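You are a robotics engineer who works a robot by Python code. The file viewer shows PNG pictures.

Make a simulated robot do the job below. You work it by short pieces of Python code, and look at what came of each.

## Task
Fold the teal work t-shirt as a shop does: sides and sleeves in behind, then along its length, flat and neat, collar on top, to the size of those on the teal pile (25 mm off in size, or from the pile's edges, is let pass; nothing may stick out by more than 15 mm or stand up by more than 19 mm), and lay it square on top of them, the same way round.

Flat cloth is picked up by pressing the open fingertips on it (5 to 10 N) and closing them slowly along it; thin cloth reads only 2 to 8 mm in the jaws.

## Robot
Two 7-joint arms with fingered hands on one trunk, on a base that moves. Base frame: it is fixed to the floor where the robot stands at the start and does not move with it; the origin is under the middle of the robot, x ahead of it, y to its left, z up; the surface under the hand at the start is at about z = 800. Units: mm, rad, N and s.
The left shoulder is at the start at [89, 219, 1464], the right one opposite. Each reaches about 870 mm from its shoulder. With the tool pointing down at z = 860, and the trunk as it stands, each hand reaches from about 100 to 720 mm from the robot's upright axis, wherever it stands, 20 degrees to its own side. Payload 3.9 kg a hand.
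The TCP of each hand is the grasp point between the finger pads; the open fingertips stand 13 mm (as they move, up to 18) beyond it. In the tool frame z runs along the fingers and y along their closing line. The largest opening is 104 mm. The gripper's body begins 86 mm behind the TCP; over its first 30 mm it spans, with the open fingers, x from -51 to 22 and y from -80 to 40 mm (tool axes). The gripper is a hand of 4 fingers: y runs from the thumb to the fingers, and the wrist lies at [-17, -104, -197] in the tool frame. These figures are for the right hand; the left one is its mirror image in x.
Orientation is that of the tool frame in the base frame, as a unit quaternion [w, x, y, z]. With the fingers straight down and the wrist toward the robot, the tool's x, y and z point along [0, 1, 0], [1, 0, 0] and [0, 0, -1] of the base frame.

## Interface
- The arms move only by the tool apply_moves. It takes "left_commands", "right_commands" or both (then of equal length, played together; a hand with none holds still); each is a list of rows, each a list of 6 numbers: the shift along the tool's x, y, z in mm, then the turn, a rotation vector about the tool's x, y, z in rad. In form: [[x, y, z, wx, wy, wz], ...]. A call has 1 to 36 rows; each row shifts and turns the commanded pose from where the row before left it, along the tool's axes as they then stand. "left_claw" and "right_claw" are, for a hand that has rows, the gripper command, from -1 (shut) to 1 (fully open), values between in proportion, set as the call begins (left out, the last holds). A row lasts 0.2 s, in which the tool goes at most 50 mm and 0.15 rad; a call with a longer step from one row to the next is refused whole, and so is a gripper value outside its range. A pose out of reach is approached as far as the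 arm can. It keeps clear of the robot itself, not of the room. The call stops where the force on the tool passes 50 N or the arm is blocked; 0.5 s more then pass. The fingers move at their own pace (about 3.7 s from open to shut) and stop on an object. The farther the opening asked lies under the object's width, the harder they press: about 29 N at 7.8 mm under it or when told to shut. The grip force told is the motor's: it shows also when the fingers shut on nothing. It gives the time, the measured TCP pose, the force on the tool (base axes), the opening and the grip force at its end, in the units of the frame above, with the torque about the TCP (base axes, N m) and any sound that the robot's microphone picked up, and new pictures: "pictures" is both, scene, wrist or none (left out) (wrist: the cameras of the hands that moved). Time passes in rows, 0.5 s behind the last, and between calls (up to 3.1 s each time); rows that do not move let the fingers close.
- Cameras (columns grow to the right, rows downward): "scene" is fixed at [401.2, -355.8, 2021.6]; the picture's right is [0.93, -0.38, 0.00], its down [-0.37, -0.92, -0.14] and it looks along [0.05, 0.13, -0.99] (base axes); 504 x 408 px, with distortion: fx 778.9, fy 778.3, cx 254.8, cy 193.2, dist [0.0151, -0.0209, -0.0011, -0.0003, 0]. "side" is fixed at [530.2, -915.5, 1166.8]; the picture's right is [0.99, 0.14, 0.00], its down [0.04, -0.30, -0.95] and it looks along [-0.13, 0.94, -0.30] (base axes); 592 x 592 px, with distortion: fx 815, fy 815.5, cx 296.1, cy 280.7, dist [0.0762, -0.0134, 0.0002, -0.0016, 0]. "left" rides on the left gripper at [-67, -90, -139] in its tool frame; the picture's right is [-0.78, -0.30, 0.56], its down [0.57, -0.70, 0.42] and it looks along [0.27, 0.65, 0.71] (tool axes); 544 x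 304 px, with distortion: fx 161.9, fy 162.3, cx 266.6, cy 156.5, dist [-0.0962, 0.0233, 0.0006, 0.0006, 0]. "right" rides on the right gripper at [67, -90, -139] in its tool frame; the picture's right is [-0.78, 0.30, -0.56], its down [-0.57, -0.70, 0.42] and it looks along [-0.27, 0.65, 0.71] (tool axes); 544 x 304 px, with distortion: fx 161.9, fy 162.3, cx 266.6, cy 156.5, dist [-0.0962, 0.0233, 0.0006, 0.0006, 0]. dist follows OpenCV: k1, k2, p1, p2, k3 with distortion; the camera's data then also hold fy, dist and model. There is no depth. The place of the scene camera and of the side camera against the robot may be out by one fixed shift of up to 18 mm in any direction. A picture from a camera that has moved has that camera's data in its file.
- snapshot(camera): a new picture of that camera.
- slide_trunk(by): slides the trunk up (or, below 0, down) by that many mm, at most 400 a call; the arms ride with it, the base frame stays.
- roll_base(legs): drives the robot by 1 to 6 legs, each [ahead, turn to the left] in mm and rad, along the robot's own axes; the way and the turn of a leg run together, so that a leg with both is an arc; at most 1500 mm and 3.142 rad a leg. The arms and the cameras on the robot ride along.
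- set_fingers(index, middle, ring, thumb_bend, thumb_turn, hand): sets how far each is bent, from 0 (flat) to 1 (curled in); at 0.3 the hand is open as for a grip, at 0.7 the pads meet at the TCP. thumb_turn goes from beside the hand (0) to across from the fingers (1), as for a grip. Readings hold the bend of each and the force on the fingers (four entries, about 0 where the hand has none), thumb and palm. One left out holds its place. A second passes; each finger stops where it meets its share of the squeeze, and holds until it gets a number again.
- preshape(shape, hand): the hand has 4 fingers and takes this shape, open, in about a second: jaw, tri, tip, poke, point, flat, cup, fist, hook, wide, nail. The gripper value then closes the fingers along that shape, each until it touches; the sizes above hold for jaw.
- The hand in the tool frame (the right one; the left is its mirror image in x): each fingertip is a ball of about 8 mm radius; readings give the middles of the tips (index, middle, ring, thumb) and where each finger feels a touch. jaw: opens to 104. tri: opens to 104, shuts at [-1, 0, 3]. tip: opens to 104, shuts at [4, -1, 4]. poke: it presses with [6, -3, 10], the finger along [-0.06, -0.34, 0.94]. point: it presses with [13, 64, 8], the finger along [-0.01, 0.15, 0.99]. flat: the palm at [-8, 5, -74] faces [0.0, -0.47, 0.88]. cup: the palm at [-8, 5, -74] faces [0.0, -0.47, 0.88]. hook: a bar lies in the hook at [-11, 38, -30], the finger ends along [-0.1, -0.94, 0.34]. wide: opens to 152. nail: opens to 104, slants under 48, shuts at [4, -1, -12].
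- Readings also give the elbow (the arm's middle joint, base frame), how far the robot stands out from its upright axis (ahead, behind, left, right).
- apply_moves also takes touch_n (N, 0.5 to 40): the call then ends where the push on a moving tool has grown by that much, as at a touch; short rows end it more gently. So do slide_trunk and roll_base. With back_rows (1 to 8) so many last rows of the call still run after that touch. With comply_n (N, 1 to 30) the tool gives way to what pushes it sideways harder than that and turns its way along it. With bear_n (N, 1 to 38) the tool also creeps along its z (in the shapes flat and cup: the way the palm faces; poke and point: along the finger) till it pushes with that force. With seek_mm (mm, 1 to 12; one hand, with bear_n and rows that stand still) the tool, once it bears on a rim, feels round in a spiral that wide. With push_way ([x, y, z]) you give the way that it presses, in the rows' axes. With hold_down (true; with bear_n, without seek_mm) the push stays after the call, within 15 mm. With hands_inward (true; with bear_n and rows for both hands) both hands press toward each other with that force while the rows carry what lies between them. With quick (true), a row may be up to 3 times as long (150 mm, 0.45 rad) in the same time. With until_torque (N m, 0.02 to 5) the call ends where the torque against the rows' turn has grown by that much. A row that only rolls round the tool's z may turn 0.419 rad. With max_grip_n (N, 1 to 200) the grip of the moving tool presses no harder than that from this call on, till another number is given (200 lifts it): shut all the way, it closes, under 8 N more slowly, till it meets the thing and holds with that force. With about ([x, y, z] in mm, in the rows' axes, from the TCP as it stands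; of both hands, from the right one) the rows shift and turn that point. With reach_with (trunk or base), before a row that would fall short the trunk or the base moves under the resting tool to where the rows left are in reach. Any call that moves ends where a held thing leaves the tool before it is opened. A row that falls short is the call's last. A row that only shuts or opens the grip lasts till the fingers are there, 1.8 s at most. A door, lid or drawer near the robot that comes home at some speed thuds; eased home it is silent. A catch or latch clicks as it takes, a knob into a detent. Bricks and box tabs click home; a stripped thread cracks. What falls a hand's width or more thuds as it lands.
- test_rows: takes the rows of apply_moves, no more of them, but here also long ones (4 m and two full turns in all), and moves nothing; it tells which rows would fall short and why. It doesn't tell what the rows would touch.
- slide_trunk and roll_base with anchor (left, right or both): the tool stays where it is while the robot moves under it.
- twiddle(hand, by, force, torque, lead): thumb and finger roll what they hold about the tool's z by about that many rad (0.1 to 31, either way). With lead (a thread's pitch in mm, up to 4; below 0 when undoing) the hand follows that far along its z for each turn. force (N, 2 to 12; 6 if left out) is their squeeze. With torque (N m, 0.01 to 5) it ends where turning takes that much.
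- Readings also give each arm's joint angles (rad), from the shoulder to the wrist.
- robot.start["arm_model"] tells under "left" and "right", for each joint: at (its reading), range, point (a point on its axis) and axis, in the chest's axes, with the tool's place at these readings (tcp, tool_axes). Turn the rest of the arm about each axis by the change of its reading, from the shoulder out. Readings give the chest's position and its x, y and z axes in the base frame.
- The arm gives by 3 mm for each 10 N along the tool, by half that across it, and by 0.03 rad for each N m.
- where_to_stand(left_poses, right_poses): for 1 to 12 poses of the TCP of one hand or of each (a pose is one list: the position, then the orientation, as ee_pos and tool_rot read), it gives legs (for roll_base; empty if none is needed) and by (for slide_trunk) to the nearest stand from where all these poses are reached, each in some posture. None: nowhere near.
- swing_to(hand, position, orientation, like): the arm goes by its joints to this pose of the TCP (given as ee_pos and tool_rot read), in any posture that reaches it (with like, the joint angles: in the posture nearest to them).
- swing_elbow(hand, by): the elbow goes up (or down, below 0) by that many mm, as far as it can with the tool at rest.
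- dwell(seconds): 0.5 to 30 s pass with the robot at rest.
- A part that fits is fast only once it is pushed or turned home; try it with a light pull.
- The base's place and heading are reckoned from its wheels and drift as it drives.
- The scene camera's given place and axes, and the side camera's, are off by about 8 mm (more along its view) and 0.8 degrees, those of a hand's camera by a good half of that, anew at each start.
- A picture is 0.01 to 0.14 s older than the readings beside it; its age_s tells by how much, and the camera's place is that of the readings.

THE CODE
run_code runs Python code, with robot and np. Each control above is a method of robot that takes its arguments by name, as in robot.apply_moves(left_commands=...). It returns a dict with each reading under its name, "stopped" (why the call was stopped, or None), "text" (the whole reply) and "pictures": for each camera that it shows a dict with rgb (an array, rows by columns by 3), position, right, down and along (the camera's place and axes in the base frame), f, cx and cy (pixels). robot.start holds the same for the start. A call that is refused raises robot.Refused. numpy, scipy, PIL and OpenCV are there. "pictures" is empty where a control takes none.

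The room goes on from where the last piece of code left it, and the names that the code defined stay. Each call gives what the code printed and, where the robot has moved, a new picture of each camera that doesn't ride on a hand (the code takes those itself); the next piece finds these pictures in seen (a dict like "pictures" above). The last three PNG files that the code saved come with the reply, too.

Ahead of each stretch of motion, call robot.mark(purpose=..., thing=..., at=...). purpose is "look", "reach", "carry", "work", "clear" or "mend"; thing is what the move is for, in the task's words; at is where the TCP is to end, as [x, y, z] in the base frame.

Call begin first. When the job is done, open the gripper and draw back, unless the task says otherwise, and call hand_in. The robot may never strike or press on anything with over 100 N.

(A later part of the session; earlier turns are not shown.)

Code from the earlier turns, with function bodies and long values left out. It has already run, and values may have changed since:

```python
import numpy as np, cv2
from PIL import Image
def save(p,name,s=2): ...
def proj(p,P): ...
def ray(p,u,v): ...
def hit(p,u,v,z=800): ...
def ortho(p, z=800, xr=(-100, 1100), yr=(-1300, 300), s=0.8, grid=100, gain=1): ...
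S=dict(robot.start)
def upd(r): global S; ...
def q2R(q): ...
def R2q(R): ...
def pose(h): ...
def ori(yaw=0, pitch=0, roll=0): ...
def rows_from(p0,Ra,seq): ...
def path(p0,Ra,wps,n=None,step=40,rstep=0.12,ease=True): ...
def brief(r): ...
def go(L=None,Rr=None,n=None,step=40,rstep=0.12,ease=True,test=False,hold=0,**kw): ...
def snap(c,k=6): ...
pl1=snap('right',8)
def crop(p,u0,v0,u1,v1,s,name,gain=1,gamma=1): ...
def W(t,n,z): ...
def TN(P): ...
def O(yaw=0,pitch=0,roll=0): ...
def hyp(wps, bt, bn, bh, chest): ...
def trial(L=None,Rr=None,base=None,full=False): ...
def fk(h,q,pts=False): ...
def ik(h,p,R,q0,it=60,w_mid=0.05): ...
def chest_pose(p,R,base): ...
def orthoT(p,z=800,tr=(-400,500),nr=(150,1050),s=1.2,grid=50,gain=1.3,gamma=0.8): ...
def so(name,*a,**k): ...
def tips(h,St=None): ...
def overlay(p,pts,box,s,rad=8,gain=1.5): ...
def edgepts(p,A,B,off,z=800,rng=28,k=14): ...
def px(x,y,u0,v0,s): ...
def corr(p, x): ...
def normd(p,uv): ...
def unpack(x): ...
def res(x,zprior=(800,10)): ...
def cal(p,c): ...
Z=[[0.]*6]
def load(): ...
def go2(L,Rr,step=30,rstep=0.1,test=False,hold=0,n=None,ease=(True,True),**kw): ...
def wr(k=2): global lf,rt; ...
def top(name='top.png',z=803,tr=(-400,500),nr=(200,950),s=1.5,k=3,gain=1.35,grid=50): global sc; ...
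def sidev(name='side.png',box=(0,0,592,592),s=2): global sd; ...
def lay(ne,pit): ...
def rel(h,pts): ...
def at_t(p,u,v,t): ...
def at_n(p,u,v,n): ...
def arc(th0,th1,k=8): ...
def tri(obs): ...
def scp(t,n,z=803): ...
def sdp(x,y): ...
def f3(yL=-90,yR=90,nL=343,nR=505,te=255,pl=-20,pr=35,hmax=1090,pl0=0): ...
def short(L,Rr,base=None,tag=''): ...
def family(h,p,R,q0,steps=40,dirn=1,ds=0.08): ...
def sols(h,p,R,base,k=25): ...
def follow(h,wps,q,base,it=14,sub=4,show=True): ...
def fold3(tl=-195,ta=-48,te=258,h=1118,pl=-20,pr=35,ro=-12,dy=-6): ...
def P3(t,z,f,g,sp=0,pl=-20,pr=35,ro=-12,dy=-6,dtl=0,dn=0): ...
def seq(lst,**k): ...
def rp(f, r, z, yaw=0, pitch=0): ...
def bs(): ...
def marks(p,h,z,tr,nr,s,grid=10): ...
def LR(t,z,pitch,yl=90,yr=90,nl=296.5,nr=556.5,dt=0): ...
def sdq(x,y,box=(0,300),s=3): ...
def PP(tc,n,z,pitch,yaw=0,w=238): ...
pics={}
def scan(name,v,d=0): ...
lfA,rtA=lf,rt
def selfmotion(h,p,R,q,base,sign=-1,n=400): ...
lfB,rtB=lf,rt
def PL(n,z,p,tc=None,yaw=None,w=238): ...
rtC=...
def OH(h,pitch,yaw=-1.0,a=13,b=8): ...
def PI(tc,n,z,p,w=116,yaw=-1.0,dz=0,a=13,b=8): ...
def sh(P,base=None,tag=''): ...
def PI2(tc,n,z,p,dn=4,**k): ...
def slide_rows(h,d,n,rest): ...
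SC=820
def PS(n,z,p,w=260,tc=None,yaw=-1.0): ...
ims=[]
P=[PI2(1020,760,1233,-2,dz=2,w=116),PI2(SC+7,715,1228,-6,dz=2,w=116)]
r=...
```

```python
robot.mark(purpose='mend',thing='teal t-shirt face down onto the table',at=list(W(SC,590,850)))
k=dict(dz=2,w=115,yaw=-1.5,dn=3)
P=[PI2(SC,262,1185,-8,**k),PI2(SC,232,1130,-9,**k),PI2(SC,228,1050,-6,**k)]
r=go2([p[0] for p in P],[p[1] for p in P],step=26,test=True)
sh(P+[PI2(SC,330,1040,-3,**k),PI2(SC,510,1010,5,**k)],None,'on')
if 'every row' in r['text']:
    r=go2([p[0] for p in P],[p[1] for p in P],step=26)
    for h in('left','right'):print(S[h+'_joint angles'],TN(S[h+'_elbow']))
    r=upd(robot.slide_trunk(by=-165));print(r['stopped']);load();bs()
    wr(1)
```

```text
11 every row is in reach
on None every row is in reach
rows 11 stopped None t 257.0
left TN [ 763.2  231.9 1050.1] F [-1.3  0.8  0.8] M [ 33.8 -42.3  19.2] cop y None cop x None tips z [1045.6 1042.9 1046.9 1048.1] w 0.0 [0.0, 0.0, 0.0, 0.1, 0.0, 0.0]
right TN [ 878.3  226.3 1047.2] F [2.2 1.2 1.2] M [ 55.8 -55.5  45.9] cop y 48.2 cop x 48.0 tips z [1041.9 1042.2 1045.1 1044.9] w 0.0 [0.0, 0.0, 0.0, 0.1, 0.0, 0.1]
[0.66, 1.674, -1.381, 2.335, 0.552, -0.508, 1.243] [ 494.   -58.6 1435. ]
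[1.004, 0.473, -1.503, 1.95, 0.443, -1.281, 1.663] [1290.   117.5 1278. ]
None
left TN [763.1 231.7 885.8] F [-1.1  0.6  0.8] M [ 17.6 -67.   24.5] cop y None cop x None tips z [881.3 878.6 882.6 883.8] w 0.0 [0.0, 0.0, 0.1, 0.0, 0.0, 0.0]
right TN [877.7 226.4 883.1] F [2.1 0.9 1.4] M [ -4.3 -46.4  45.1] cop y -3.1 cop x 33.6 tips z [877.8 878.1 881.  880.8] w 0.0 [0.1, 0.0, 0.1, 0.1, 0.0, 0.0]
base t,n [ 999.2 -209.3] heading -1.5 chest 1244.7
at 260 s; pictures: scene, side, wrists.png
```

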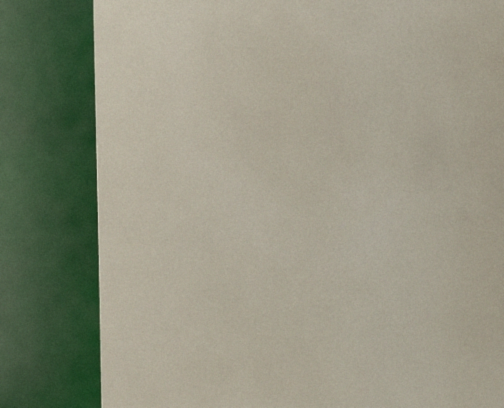

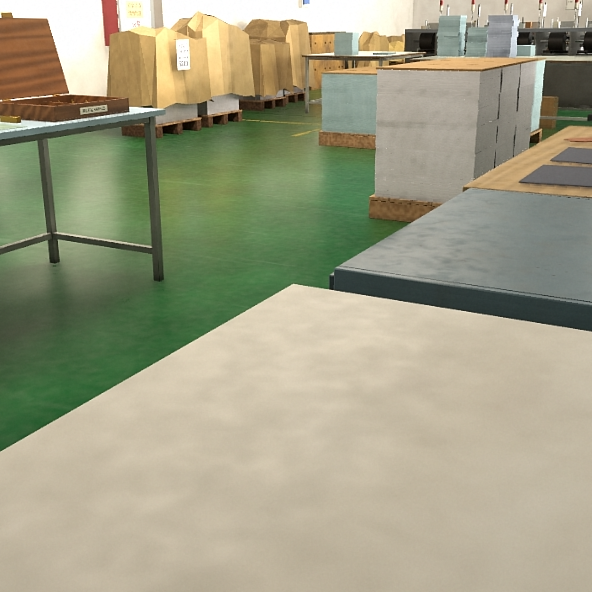

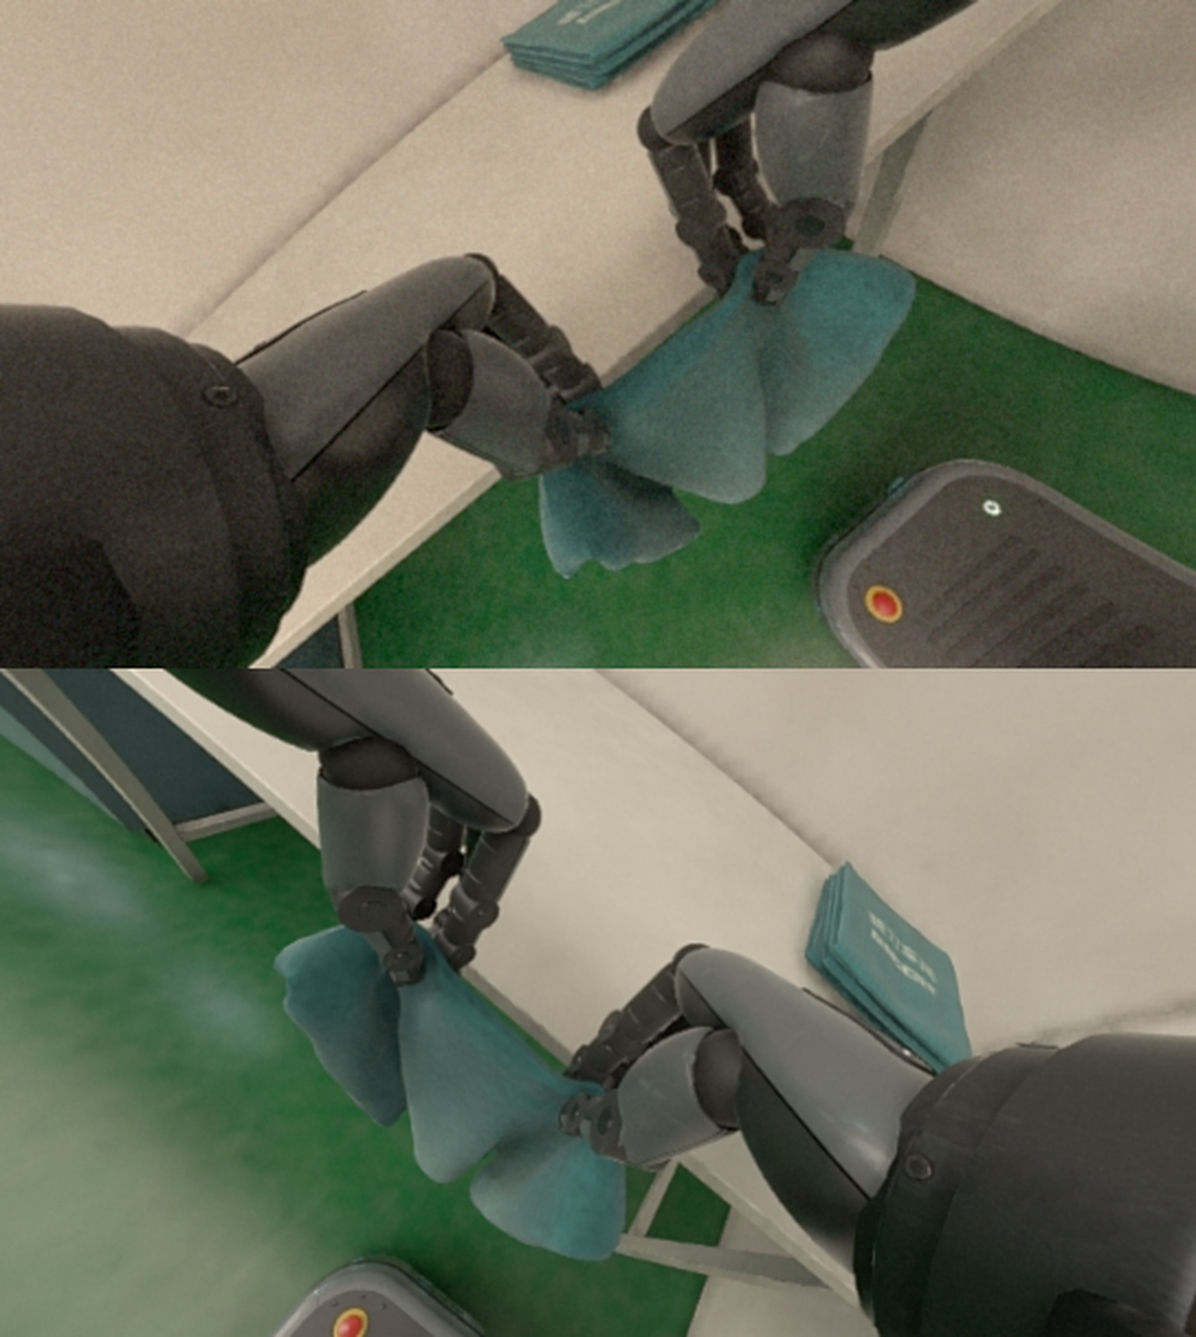

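```python
robot.mark(purpose='mend',thing='teal t-shirt face down onto the table',at=list(W(SC,585,840)))
P=[PI2(SC,310,878,-6,**k),PI2(SC,400,862,-6,**k)]
r=go2([p[0] for p in P],[p[1] for p in P],step=22,test=True)
if 'every row' in r['text']:
    r=go2([p[0] for p in P],[p[1] for p in P],step=22)
    r=upd(robot.roll_base(legs=[[105,0]]));print(r['stopped']);load();bs()
    wr(2)
    a=orthoT(lf,815,(600,1040),(200,600),1.6,grid=20,gain=1.5);b=orthoT(rt,815,(600,1040),(200,600),1.6,grid=20,gain=1.4)
    Image.fromarray(np.hstack([a,b])).save('o.png')
```

```text
10 every row is in reach
rows 10 stopped None t 262.9
left TN [762.3 403.2 861.5] F [-1.5 -0.7  0.7] M [ -2.9 -37.9 -15.9] cop y None cop x None tips z [857.  854.4 858.3 859.5] w 0.0 [0.0, 0.1, 0.0, 0.0, 0.0, 0.0]
right TN [878.1 396.1 860.7] F [2.  0.4 0.8] M [ 41.  -23.5  39.6] cop y None cop x None tips z [855.4 855.8 858.7 858.3] w 0.0 [0.0, 0.0, 0.1, 0.0, 0.1, 0.0]
None
left TN [766.1 507.7 862.3] F [-1.1  0.   0.3] M [-24.1 -55.    9.7] cop y None cop x None tips z [857.8 855.2 859.1 860.3] w 0.0 [0.0, 0.1, 0.0, 0.1, 0.1, 0.0]
right TN [881.5 500.7 861. ] F [1.8 0.6 0.7] M [ 5.  -9.3 22.1] cop y None cop x None tips z [855.8 856.1 859.  858.6] w 0.0 [0.0, 0.0, 0.0, 0.1, 0.1, 0.0]
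base t,n [ 999.7 -104.2] heading -1.4 chest 1245.1
at 266 s; pictures: scene, side, wrists.png, o.png
```

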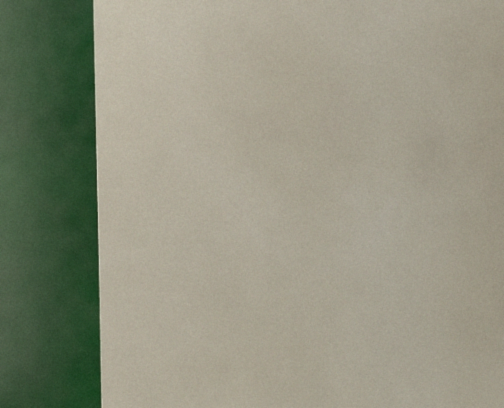

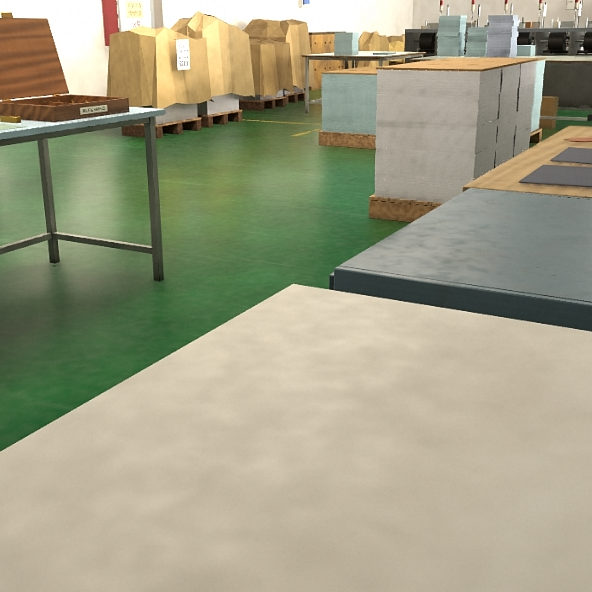

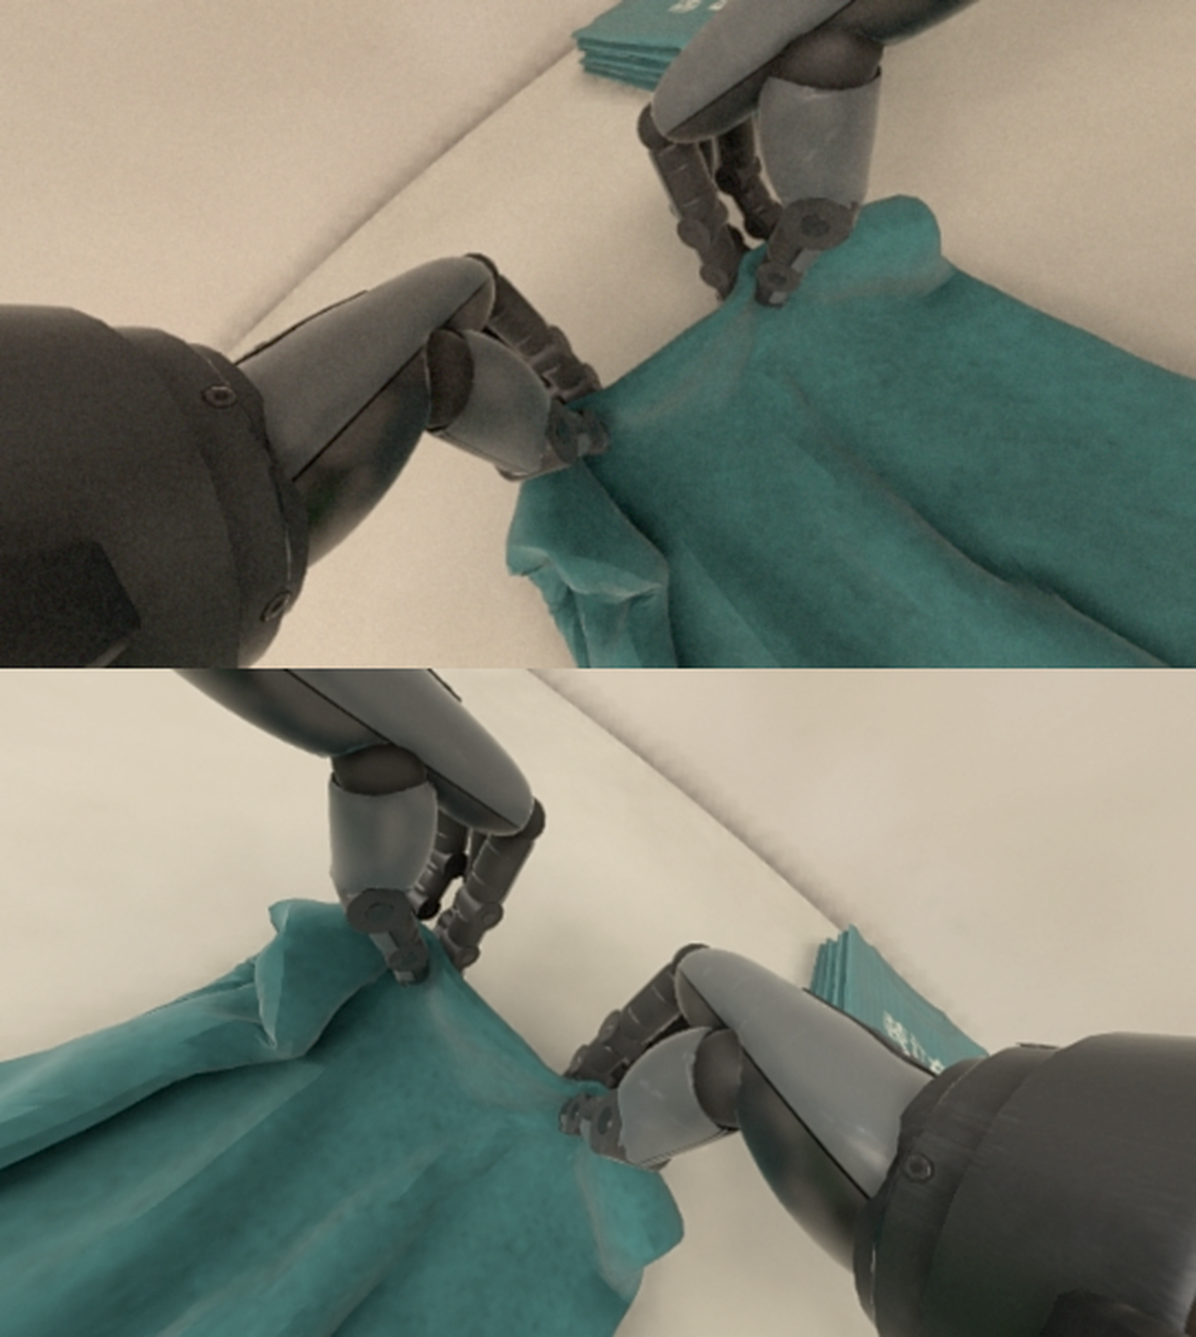

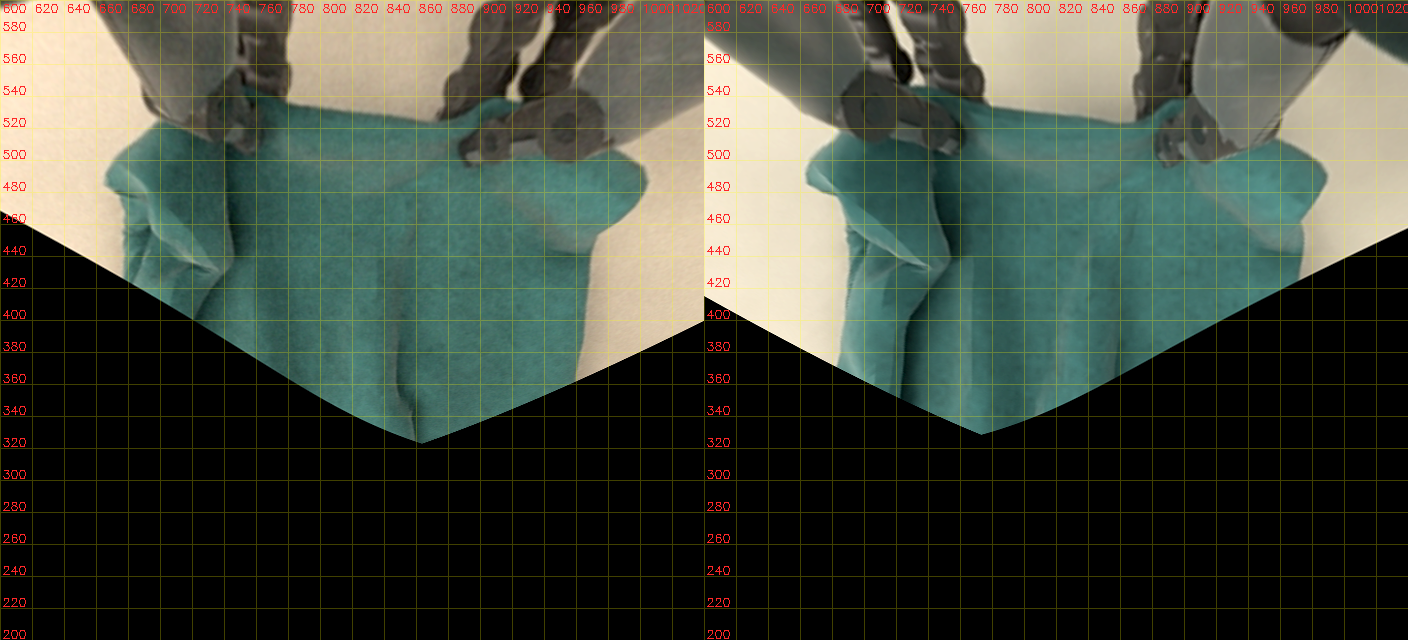

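```python
robot.mark(purpose='mend',thing='teal t-shirt face down onto the table',at=list(W(SC+5,595,835)))
P=[PI2(SC+5,560,848,-2,**k),PI2(SC+5,598,832,2,**k)]
r=go2([p[0] for p in P],[p[1] for p in P],step=20,test=True)
if 'every row' in r['text']:
    r=go2([p[0] for p in P],[p[1] for p in P],step=20)
    robot.mark(purpose='clear',thing='teal t-shirt',at=list(W(SC,400,1000)))
    r=upd(robot.apply_moves(left_commands=Z*4,right_commands=Z*4,left_claw=-0.25,right_claw=-0.25));load()
    P=[PI2(SC+5,602,880,2,**k),PI2(SC+3,545,960,-4,dz=0,w=170,a=7,b=4),PS(410,1000,-14,w=250)]
    r=go2([p[0] for p in P],[p[1] for p in P],step=26,test=True)
    if 'every row' in r['text']:
        r=go2([p[0] for p in P],[p[1] for p in P],step=26)
    for h in('left','right'):print(S[h+'_joint angles'],TN(S[h+'_elbow']))
    wr(3)
    a=orthoT(lf,815,(600,1040),(220,680),1.7,grid=20,gain=1.5);b=orthoT(rt,815,(600,1040),(220,680),1.7,grid=20,gain=1.4)
    Image.fromarray(np.hstack([a,b])).save('o.png')
```

```text
7 every row is in reach
rows 7 stopped None t 268.0
left TN [767.4 601.  830.9] F [-0.5 -0.  -0.3] M [ 52.7 -70.6  20.8] cop y None cop x None tips z [826.7 824.8 828.  827.2] w 0.0 [0.0, 0.1, 0.0, 0.0, 0.0, 0.1]
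right TN [882.  595.4 828.8] F [ 1.4  0.3 -0.5] M [ 27.7 -56.1  42.2] cop y None cop x None tips z [824.1 825.2 827.3 825. ] w 0.0 [0.1, 0.0, 0.1, 0.1, 0.0, 0.1]
left TN [767.2 601.3 830.7] F [ 0.6  0.2 -0.3] M [ 41.6 -74.1  42.2] cop y None cop x None tips z [829.1 826.1 827.7 826.7] w 40.5 [0.0, 0.0, 0.0, 0.1, 0.0, 0.0]
right TN [882.  595.5 828.5] F [ 0.5 -0.1  0.4] M [-20.2 -49.1  26.2] cop y None cop x None tips z [826.3 825.1 824.4 825.5] w 32.8 [0.0, 0.1, 0.1, 0.0, 0.0, 0.0]
14 every row is in reach
rows 14 stopped stopped in row 3 (right hand): the held thing left the tool; the commanded pose is now the measured one t 271.0
left TN [768.3 604.5 872.2] F [ 0.4  0.1 -0.1] M [  7.2 -51.1  38. ] cop y None cop x None tips z [870.3 867.5 869.2 868.4] w 40.2 [0.0, 0.0, 0.1, 0.0, 0.1, 0.1]
right TN [883.  598.3 870. ] F [0.4 0.4 0.7] M [ 25.4 -24.4  12.7] cop y None cop x None tips z [867.8 866.5 865.5 866. ] w 38.5 [0.0, 0.0, 0.0, 0.0, 0.1, 0.1]
[1.075, 1.023, -1.463, 1.381, 1.206, -0.449, 0.623] [ 593.4  202.8 1201.1]
[1.229, 0.101, -1.445, 0.827, 0.782, -0.714, 1.148] [1171.1  242.9 1147. ]
at 271 s; pictures: scene, side, wrists.png, o.png
```

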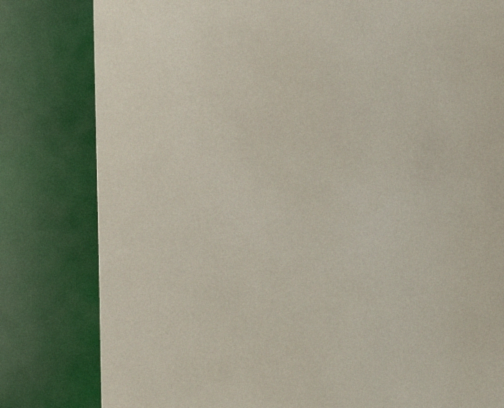

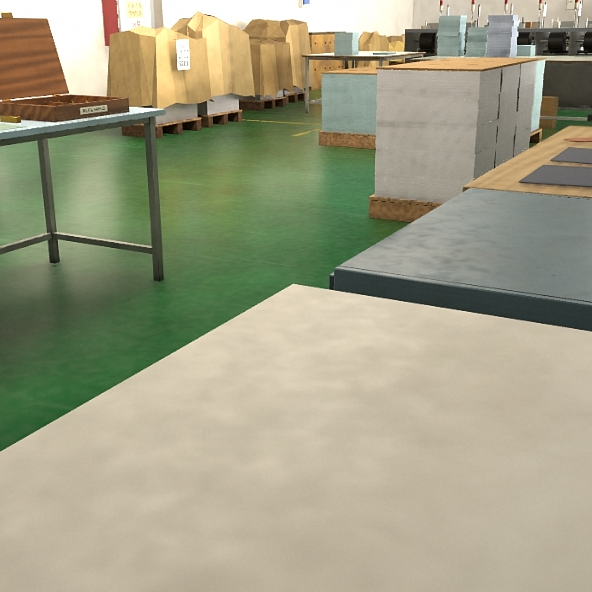

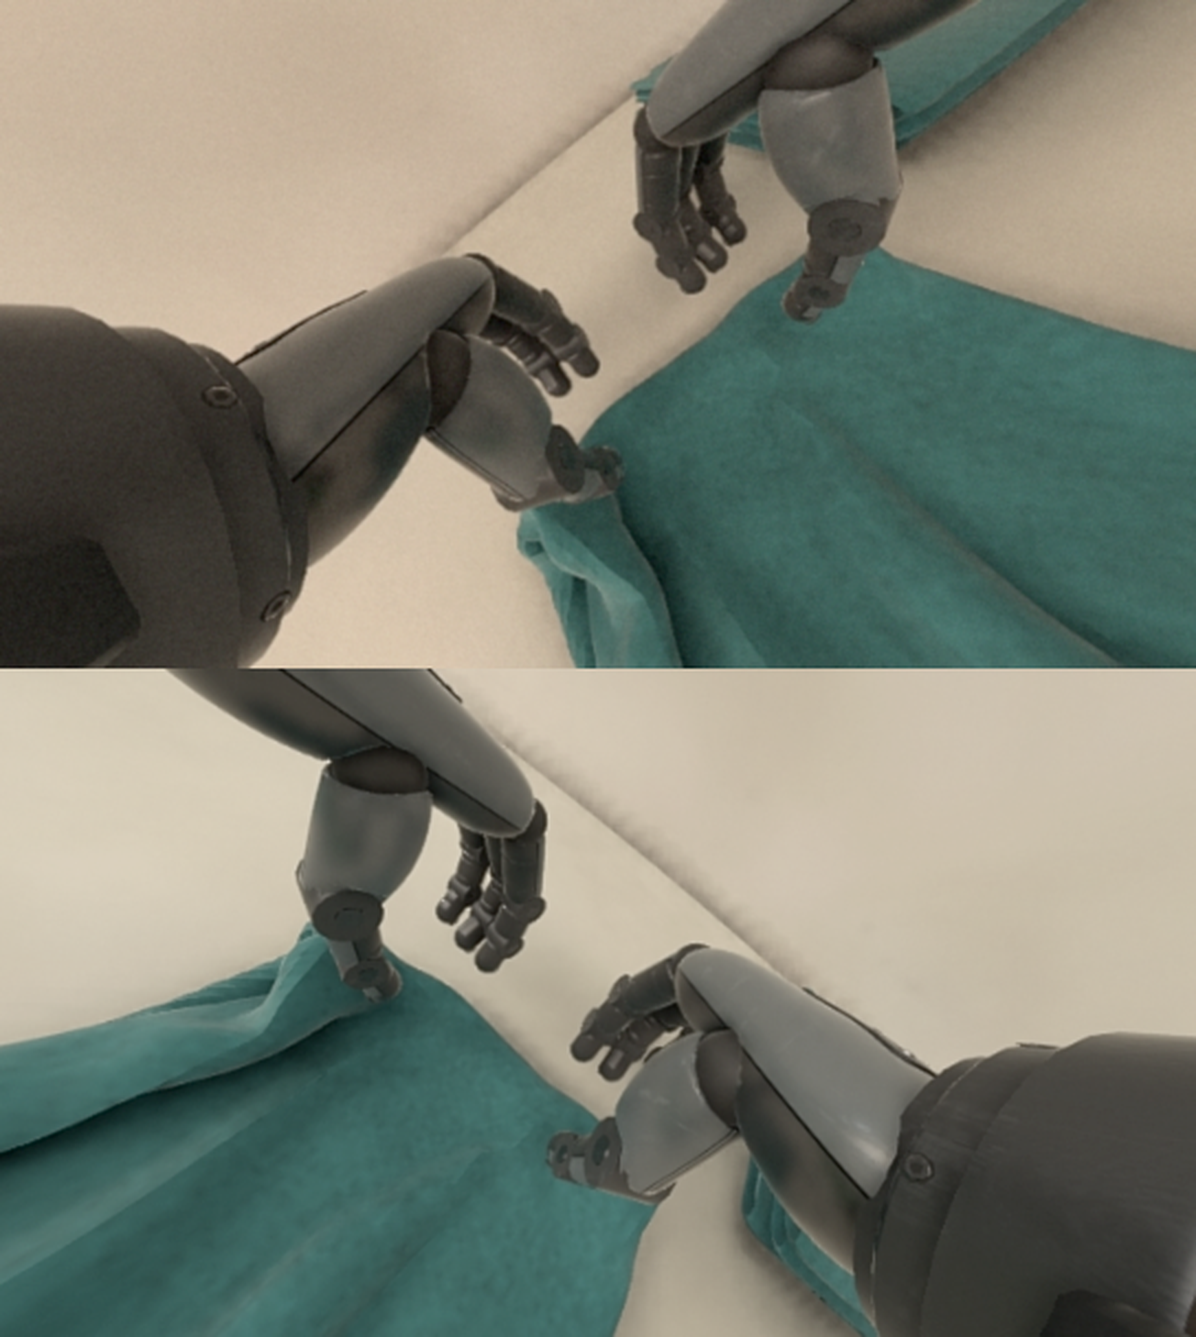

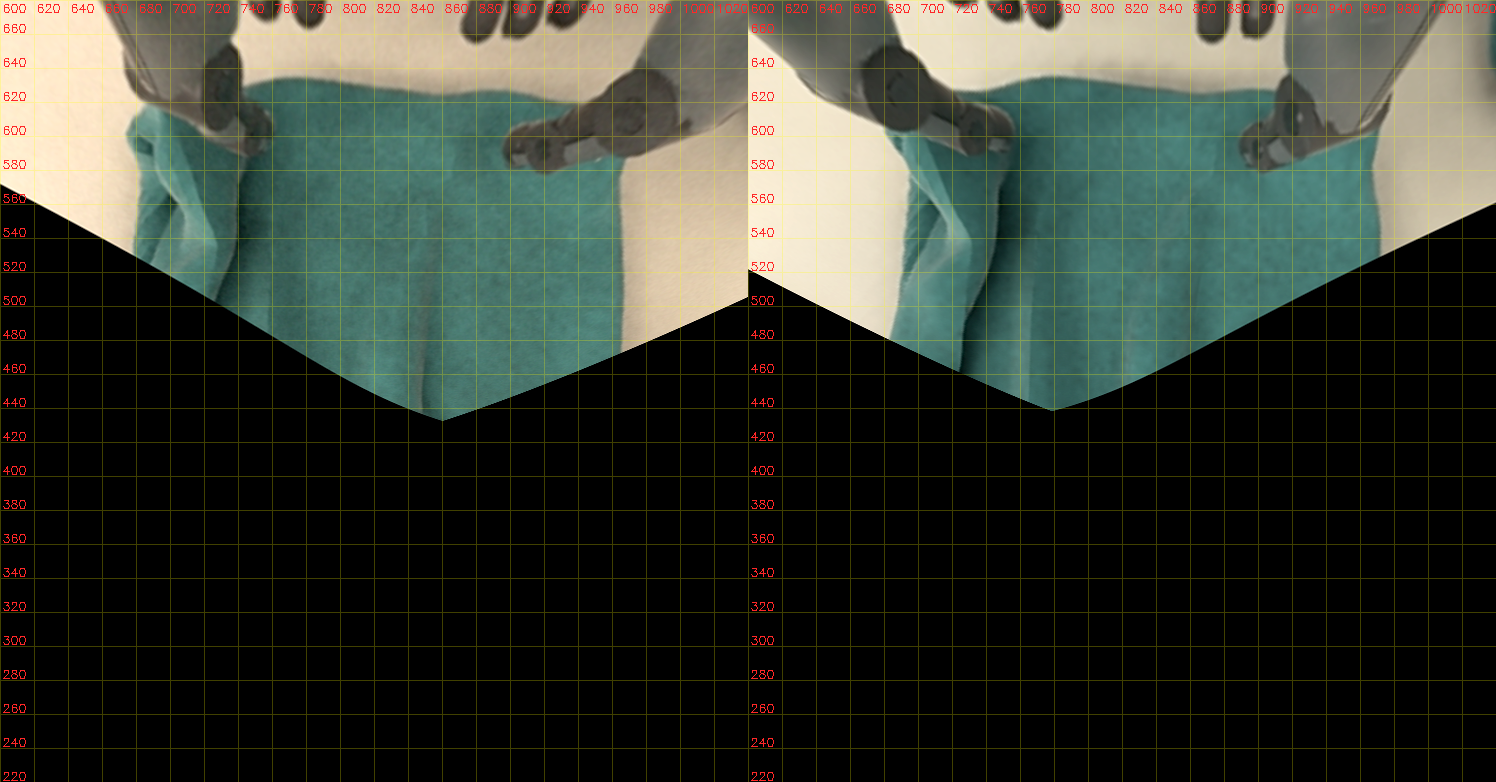

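```python
robot.mark(purpose='mend',thing='hem of the teal t-shirt, to open the lengthwise fold',at=list(W(SC,380,980)))
P=[PI2(SC+3,530,950,-4,dz=0,w=170,a=7,b=4),PS(375,975,-12,w=250)]
r=go2([p[0] for p in P],[p[1] for p in P],step=28,test=True)
if 'every row' in r['text']:
    r=go2([p[0] for p in P],[p[1] for p in P],step=28)
for h in('left','right'):print(S[h+'_joint angles'],TN(S[h+'_elbow']))
wr(3)
a=orthoT(lf,815,(600,1040),(220,680),1.7,grid=20,gain=1.5);b=orthoT(rt,815,(600,1040),(220,680),1.7,grid=20,gain=1.4)
Image.fromarray(np.hstack([a,b])).save('o.png')
```

```text
12 every row is in reach
rows 12 stopped None t 274.1
left TN [687.7 376.9 974.5] F [ 0.5  0.6 -0.3] M [ 92.3 -59.2  43.3] cop y None cop x None tips z [965.1 964.6 968.8 977.5] w 40.2 [0.0, 0.1, 0.1, 0.0, 0.0, 0.1]
right TN [937.6 373.4 974.7] F [ 0.6 -0.1  0.6] M [-31.4 -78.5  36.8] cop y None cop x None tips z [964.9 966.3 967.7 977.5] w 39.0 [0.0, 0.0, 0.0, 0.0, 0.0, 0.0]
[1.021, 1.817, -1.4, 2.342, 1.08, -0.829, 1.028] [ 502.7   36.  1321.9]
[1.197, 0.557, -1.321, 1.998, 0.829, -1.58, 1.649] [1300.   247.  1177.9]
at 274 s; pictures: scene, side, wrists.png, o.png
```

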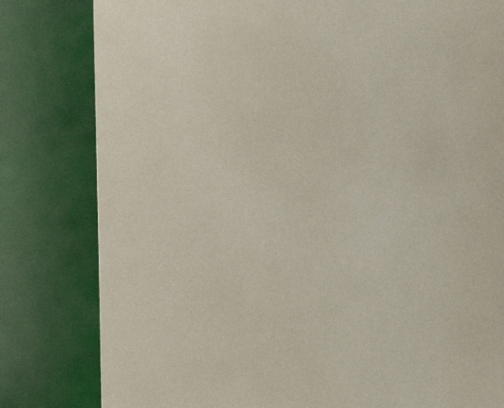

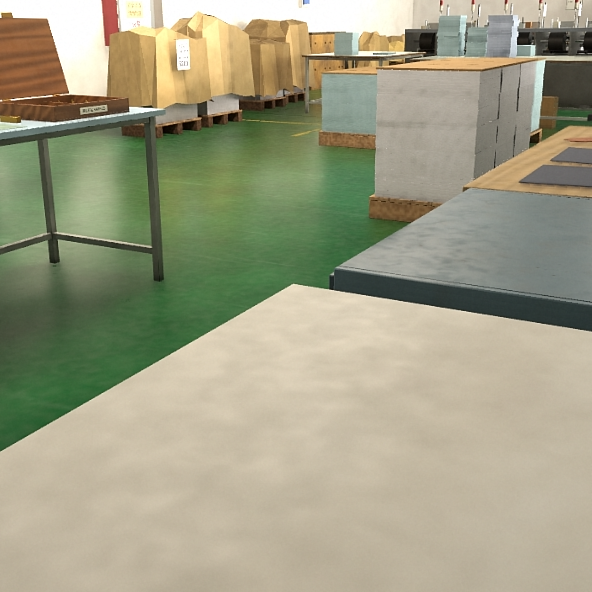

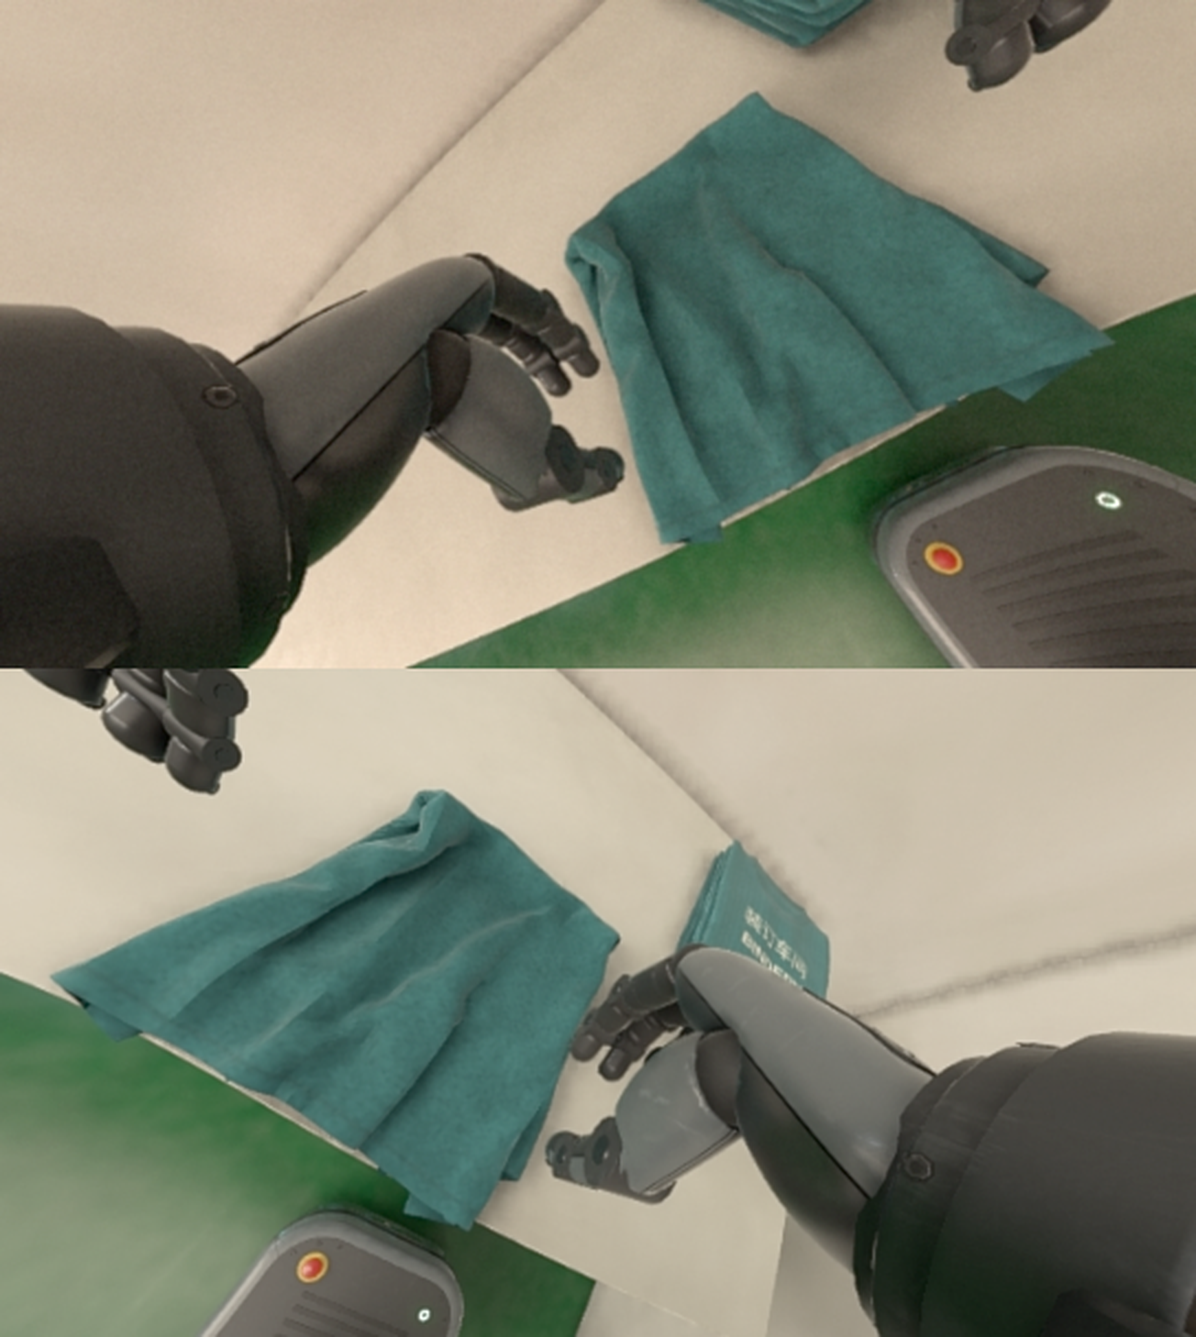

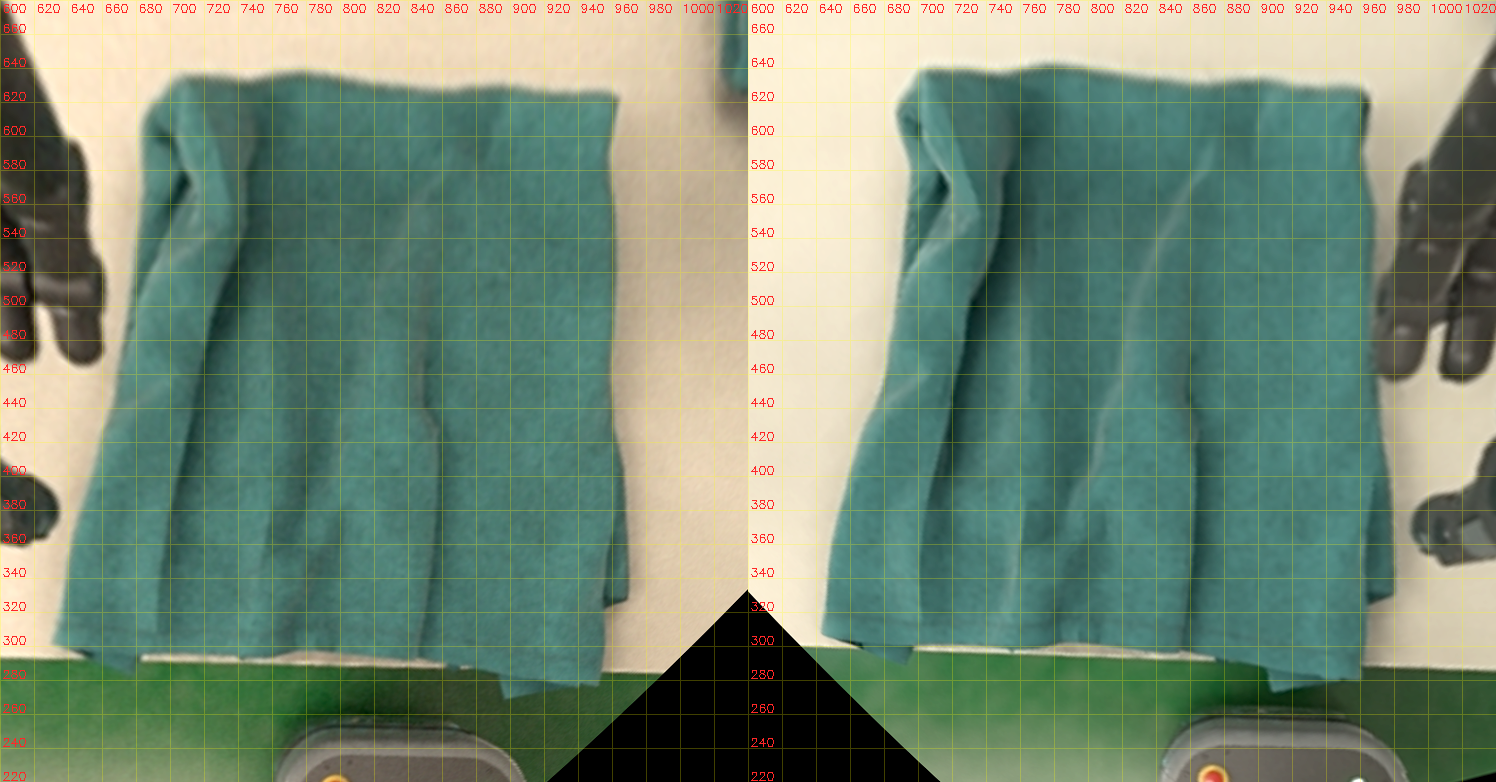

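```python
robot.mark(purpose='mend',thing='hem corners of the teal t-shirt, to open the lengthwise fold',at=list(W(650,305,818)))
L=[(W(656,315,880),O(-2,0)),(W(650,305,826),O(-3,3))];Rr=[(W(945,297,880),O(-1,0)),(W(946,283,824),O(-1,3))]
r=go2(L,Rr,step=24,test=True)
if 'every row' in r['text']:
    r=go2(L,Rr,step=24,left_claw=-0.47,right_claw=-0.47)
    for h in('left','right'):print(S[h+'_joint angles'],TN(S[h+'_elbow']))
    wr(3)
    a=marks(lf,'left',808,(600,740),(250,390),5,20);b=marks(rt,'right',806,(860,1000),(230,370),5,20)
    Image.fromarray(np.hstack([a,b])).save('o.png')
```

```text
10 every row is in reach
rows 10 stopped None t 276.6
left TN [650.3 305.  826.3] F [ 0.5  0.5 -0.3] M [ 79.5 -45.   38.2] cop y None cop x None tips z [822.8 823.1 827.5 822.1] w 27.0 [0.0, 0.0, 0.1, 0.0, 0.0, 0.0]
right TN [945.3 282.8 824. ] F [0.7 0.1 0.3] M [ -9.5 -83.2  26.1] cop y None cop x None tips z [820.7 822.4 824.3 819.9] w 27.5 [0.0, 0.0, 0.1, 0.0, 0.0, 0.1]
[0.581, 1.77, -1.656, 2.107, -0.524, -0.447, 2.185] [ 494.    18.9 1284. ]
[0.991, 0.464, -1.805, 2.012, 0.171, -1.56, 2.042] [1293.6  214.  1102. ]
at 277 s; pictures: scene, side, wrists.png, o.png
```

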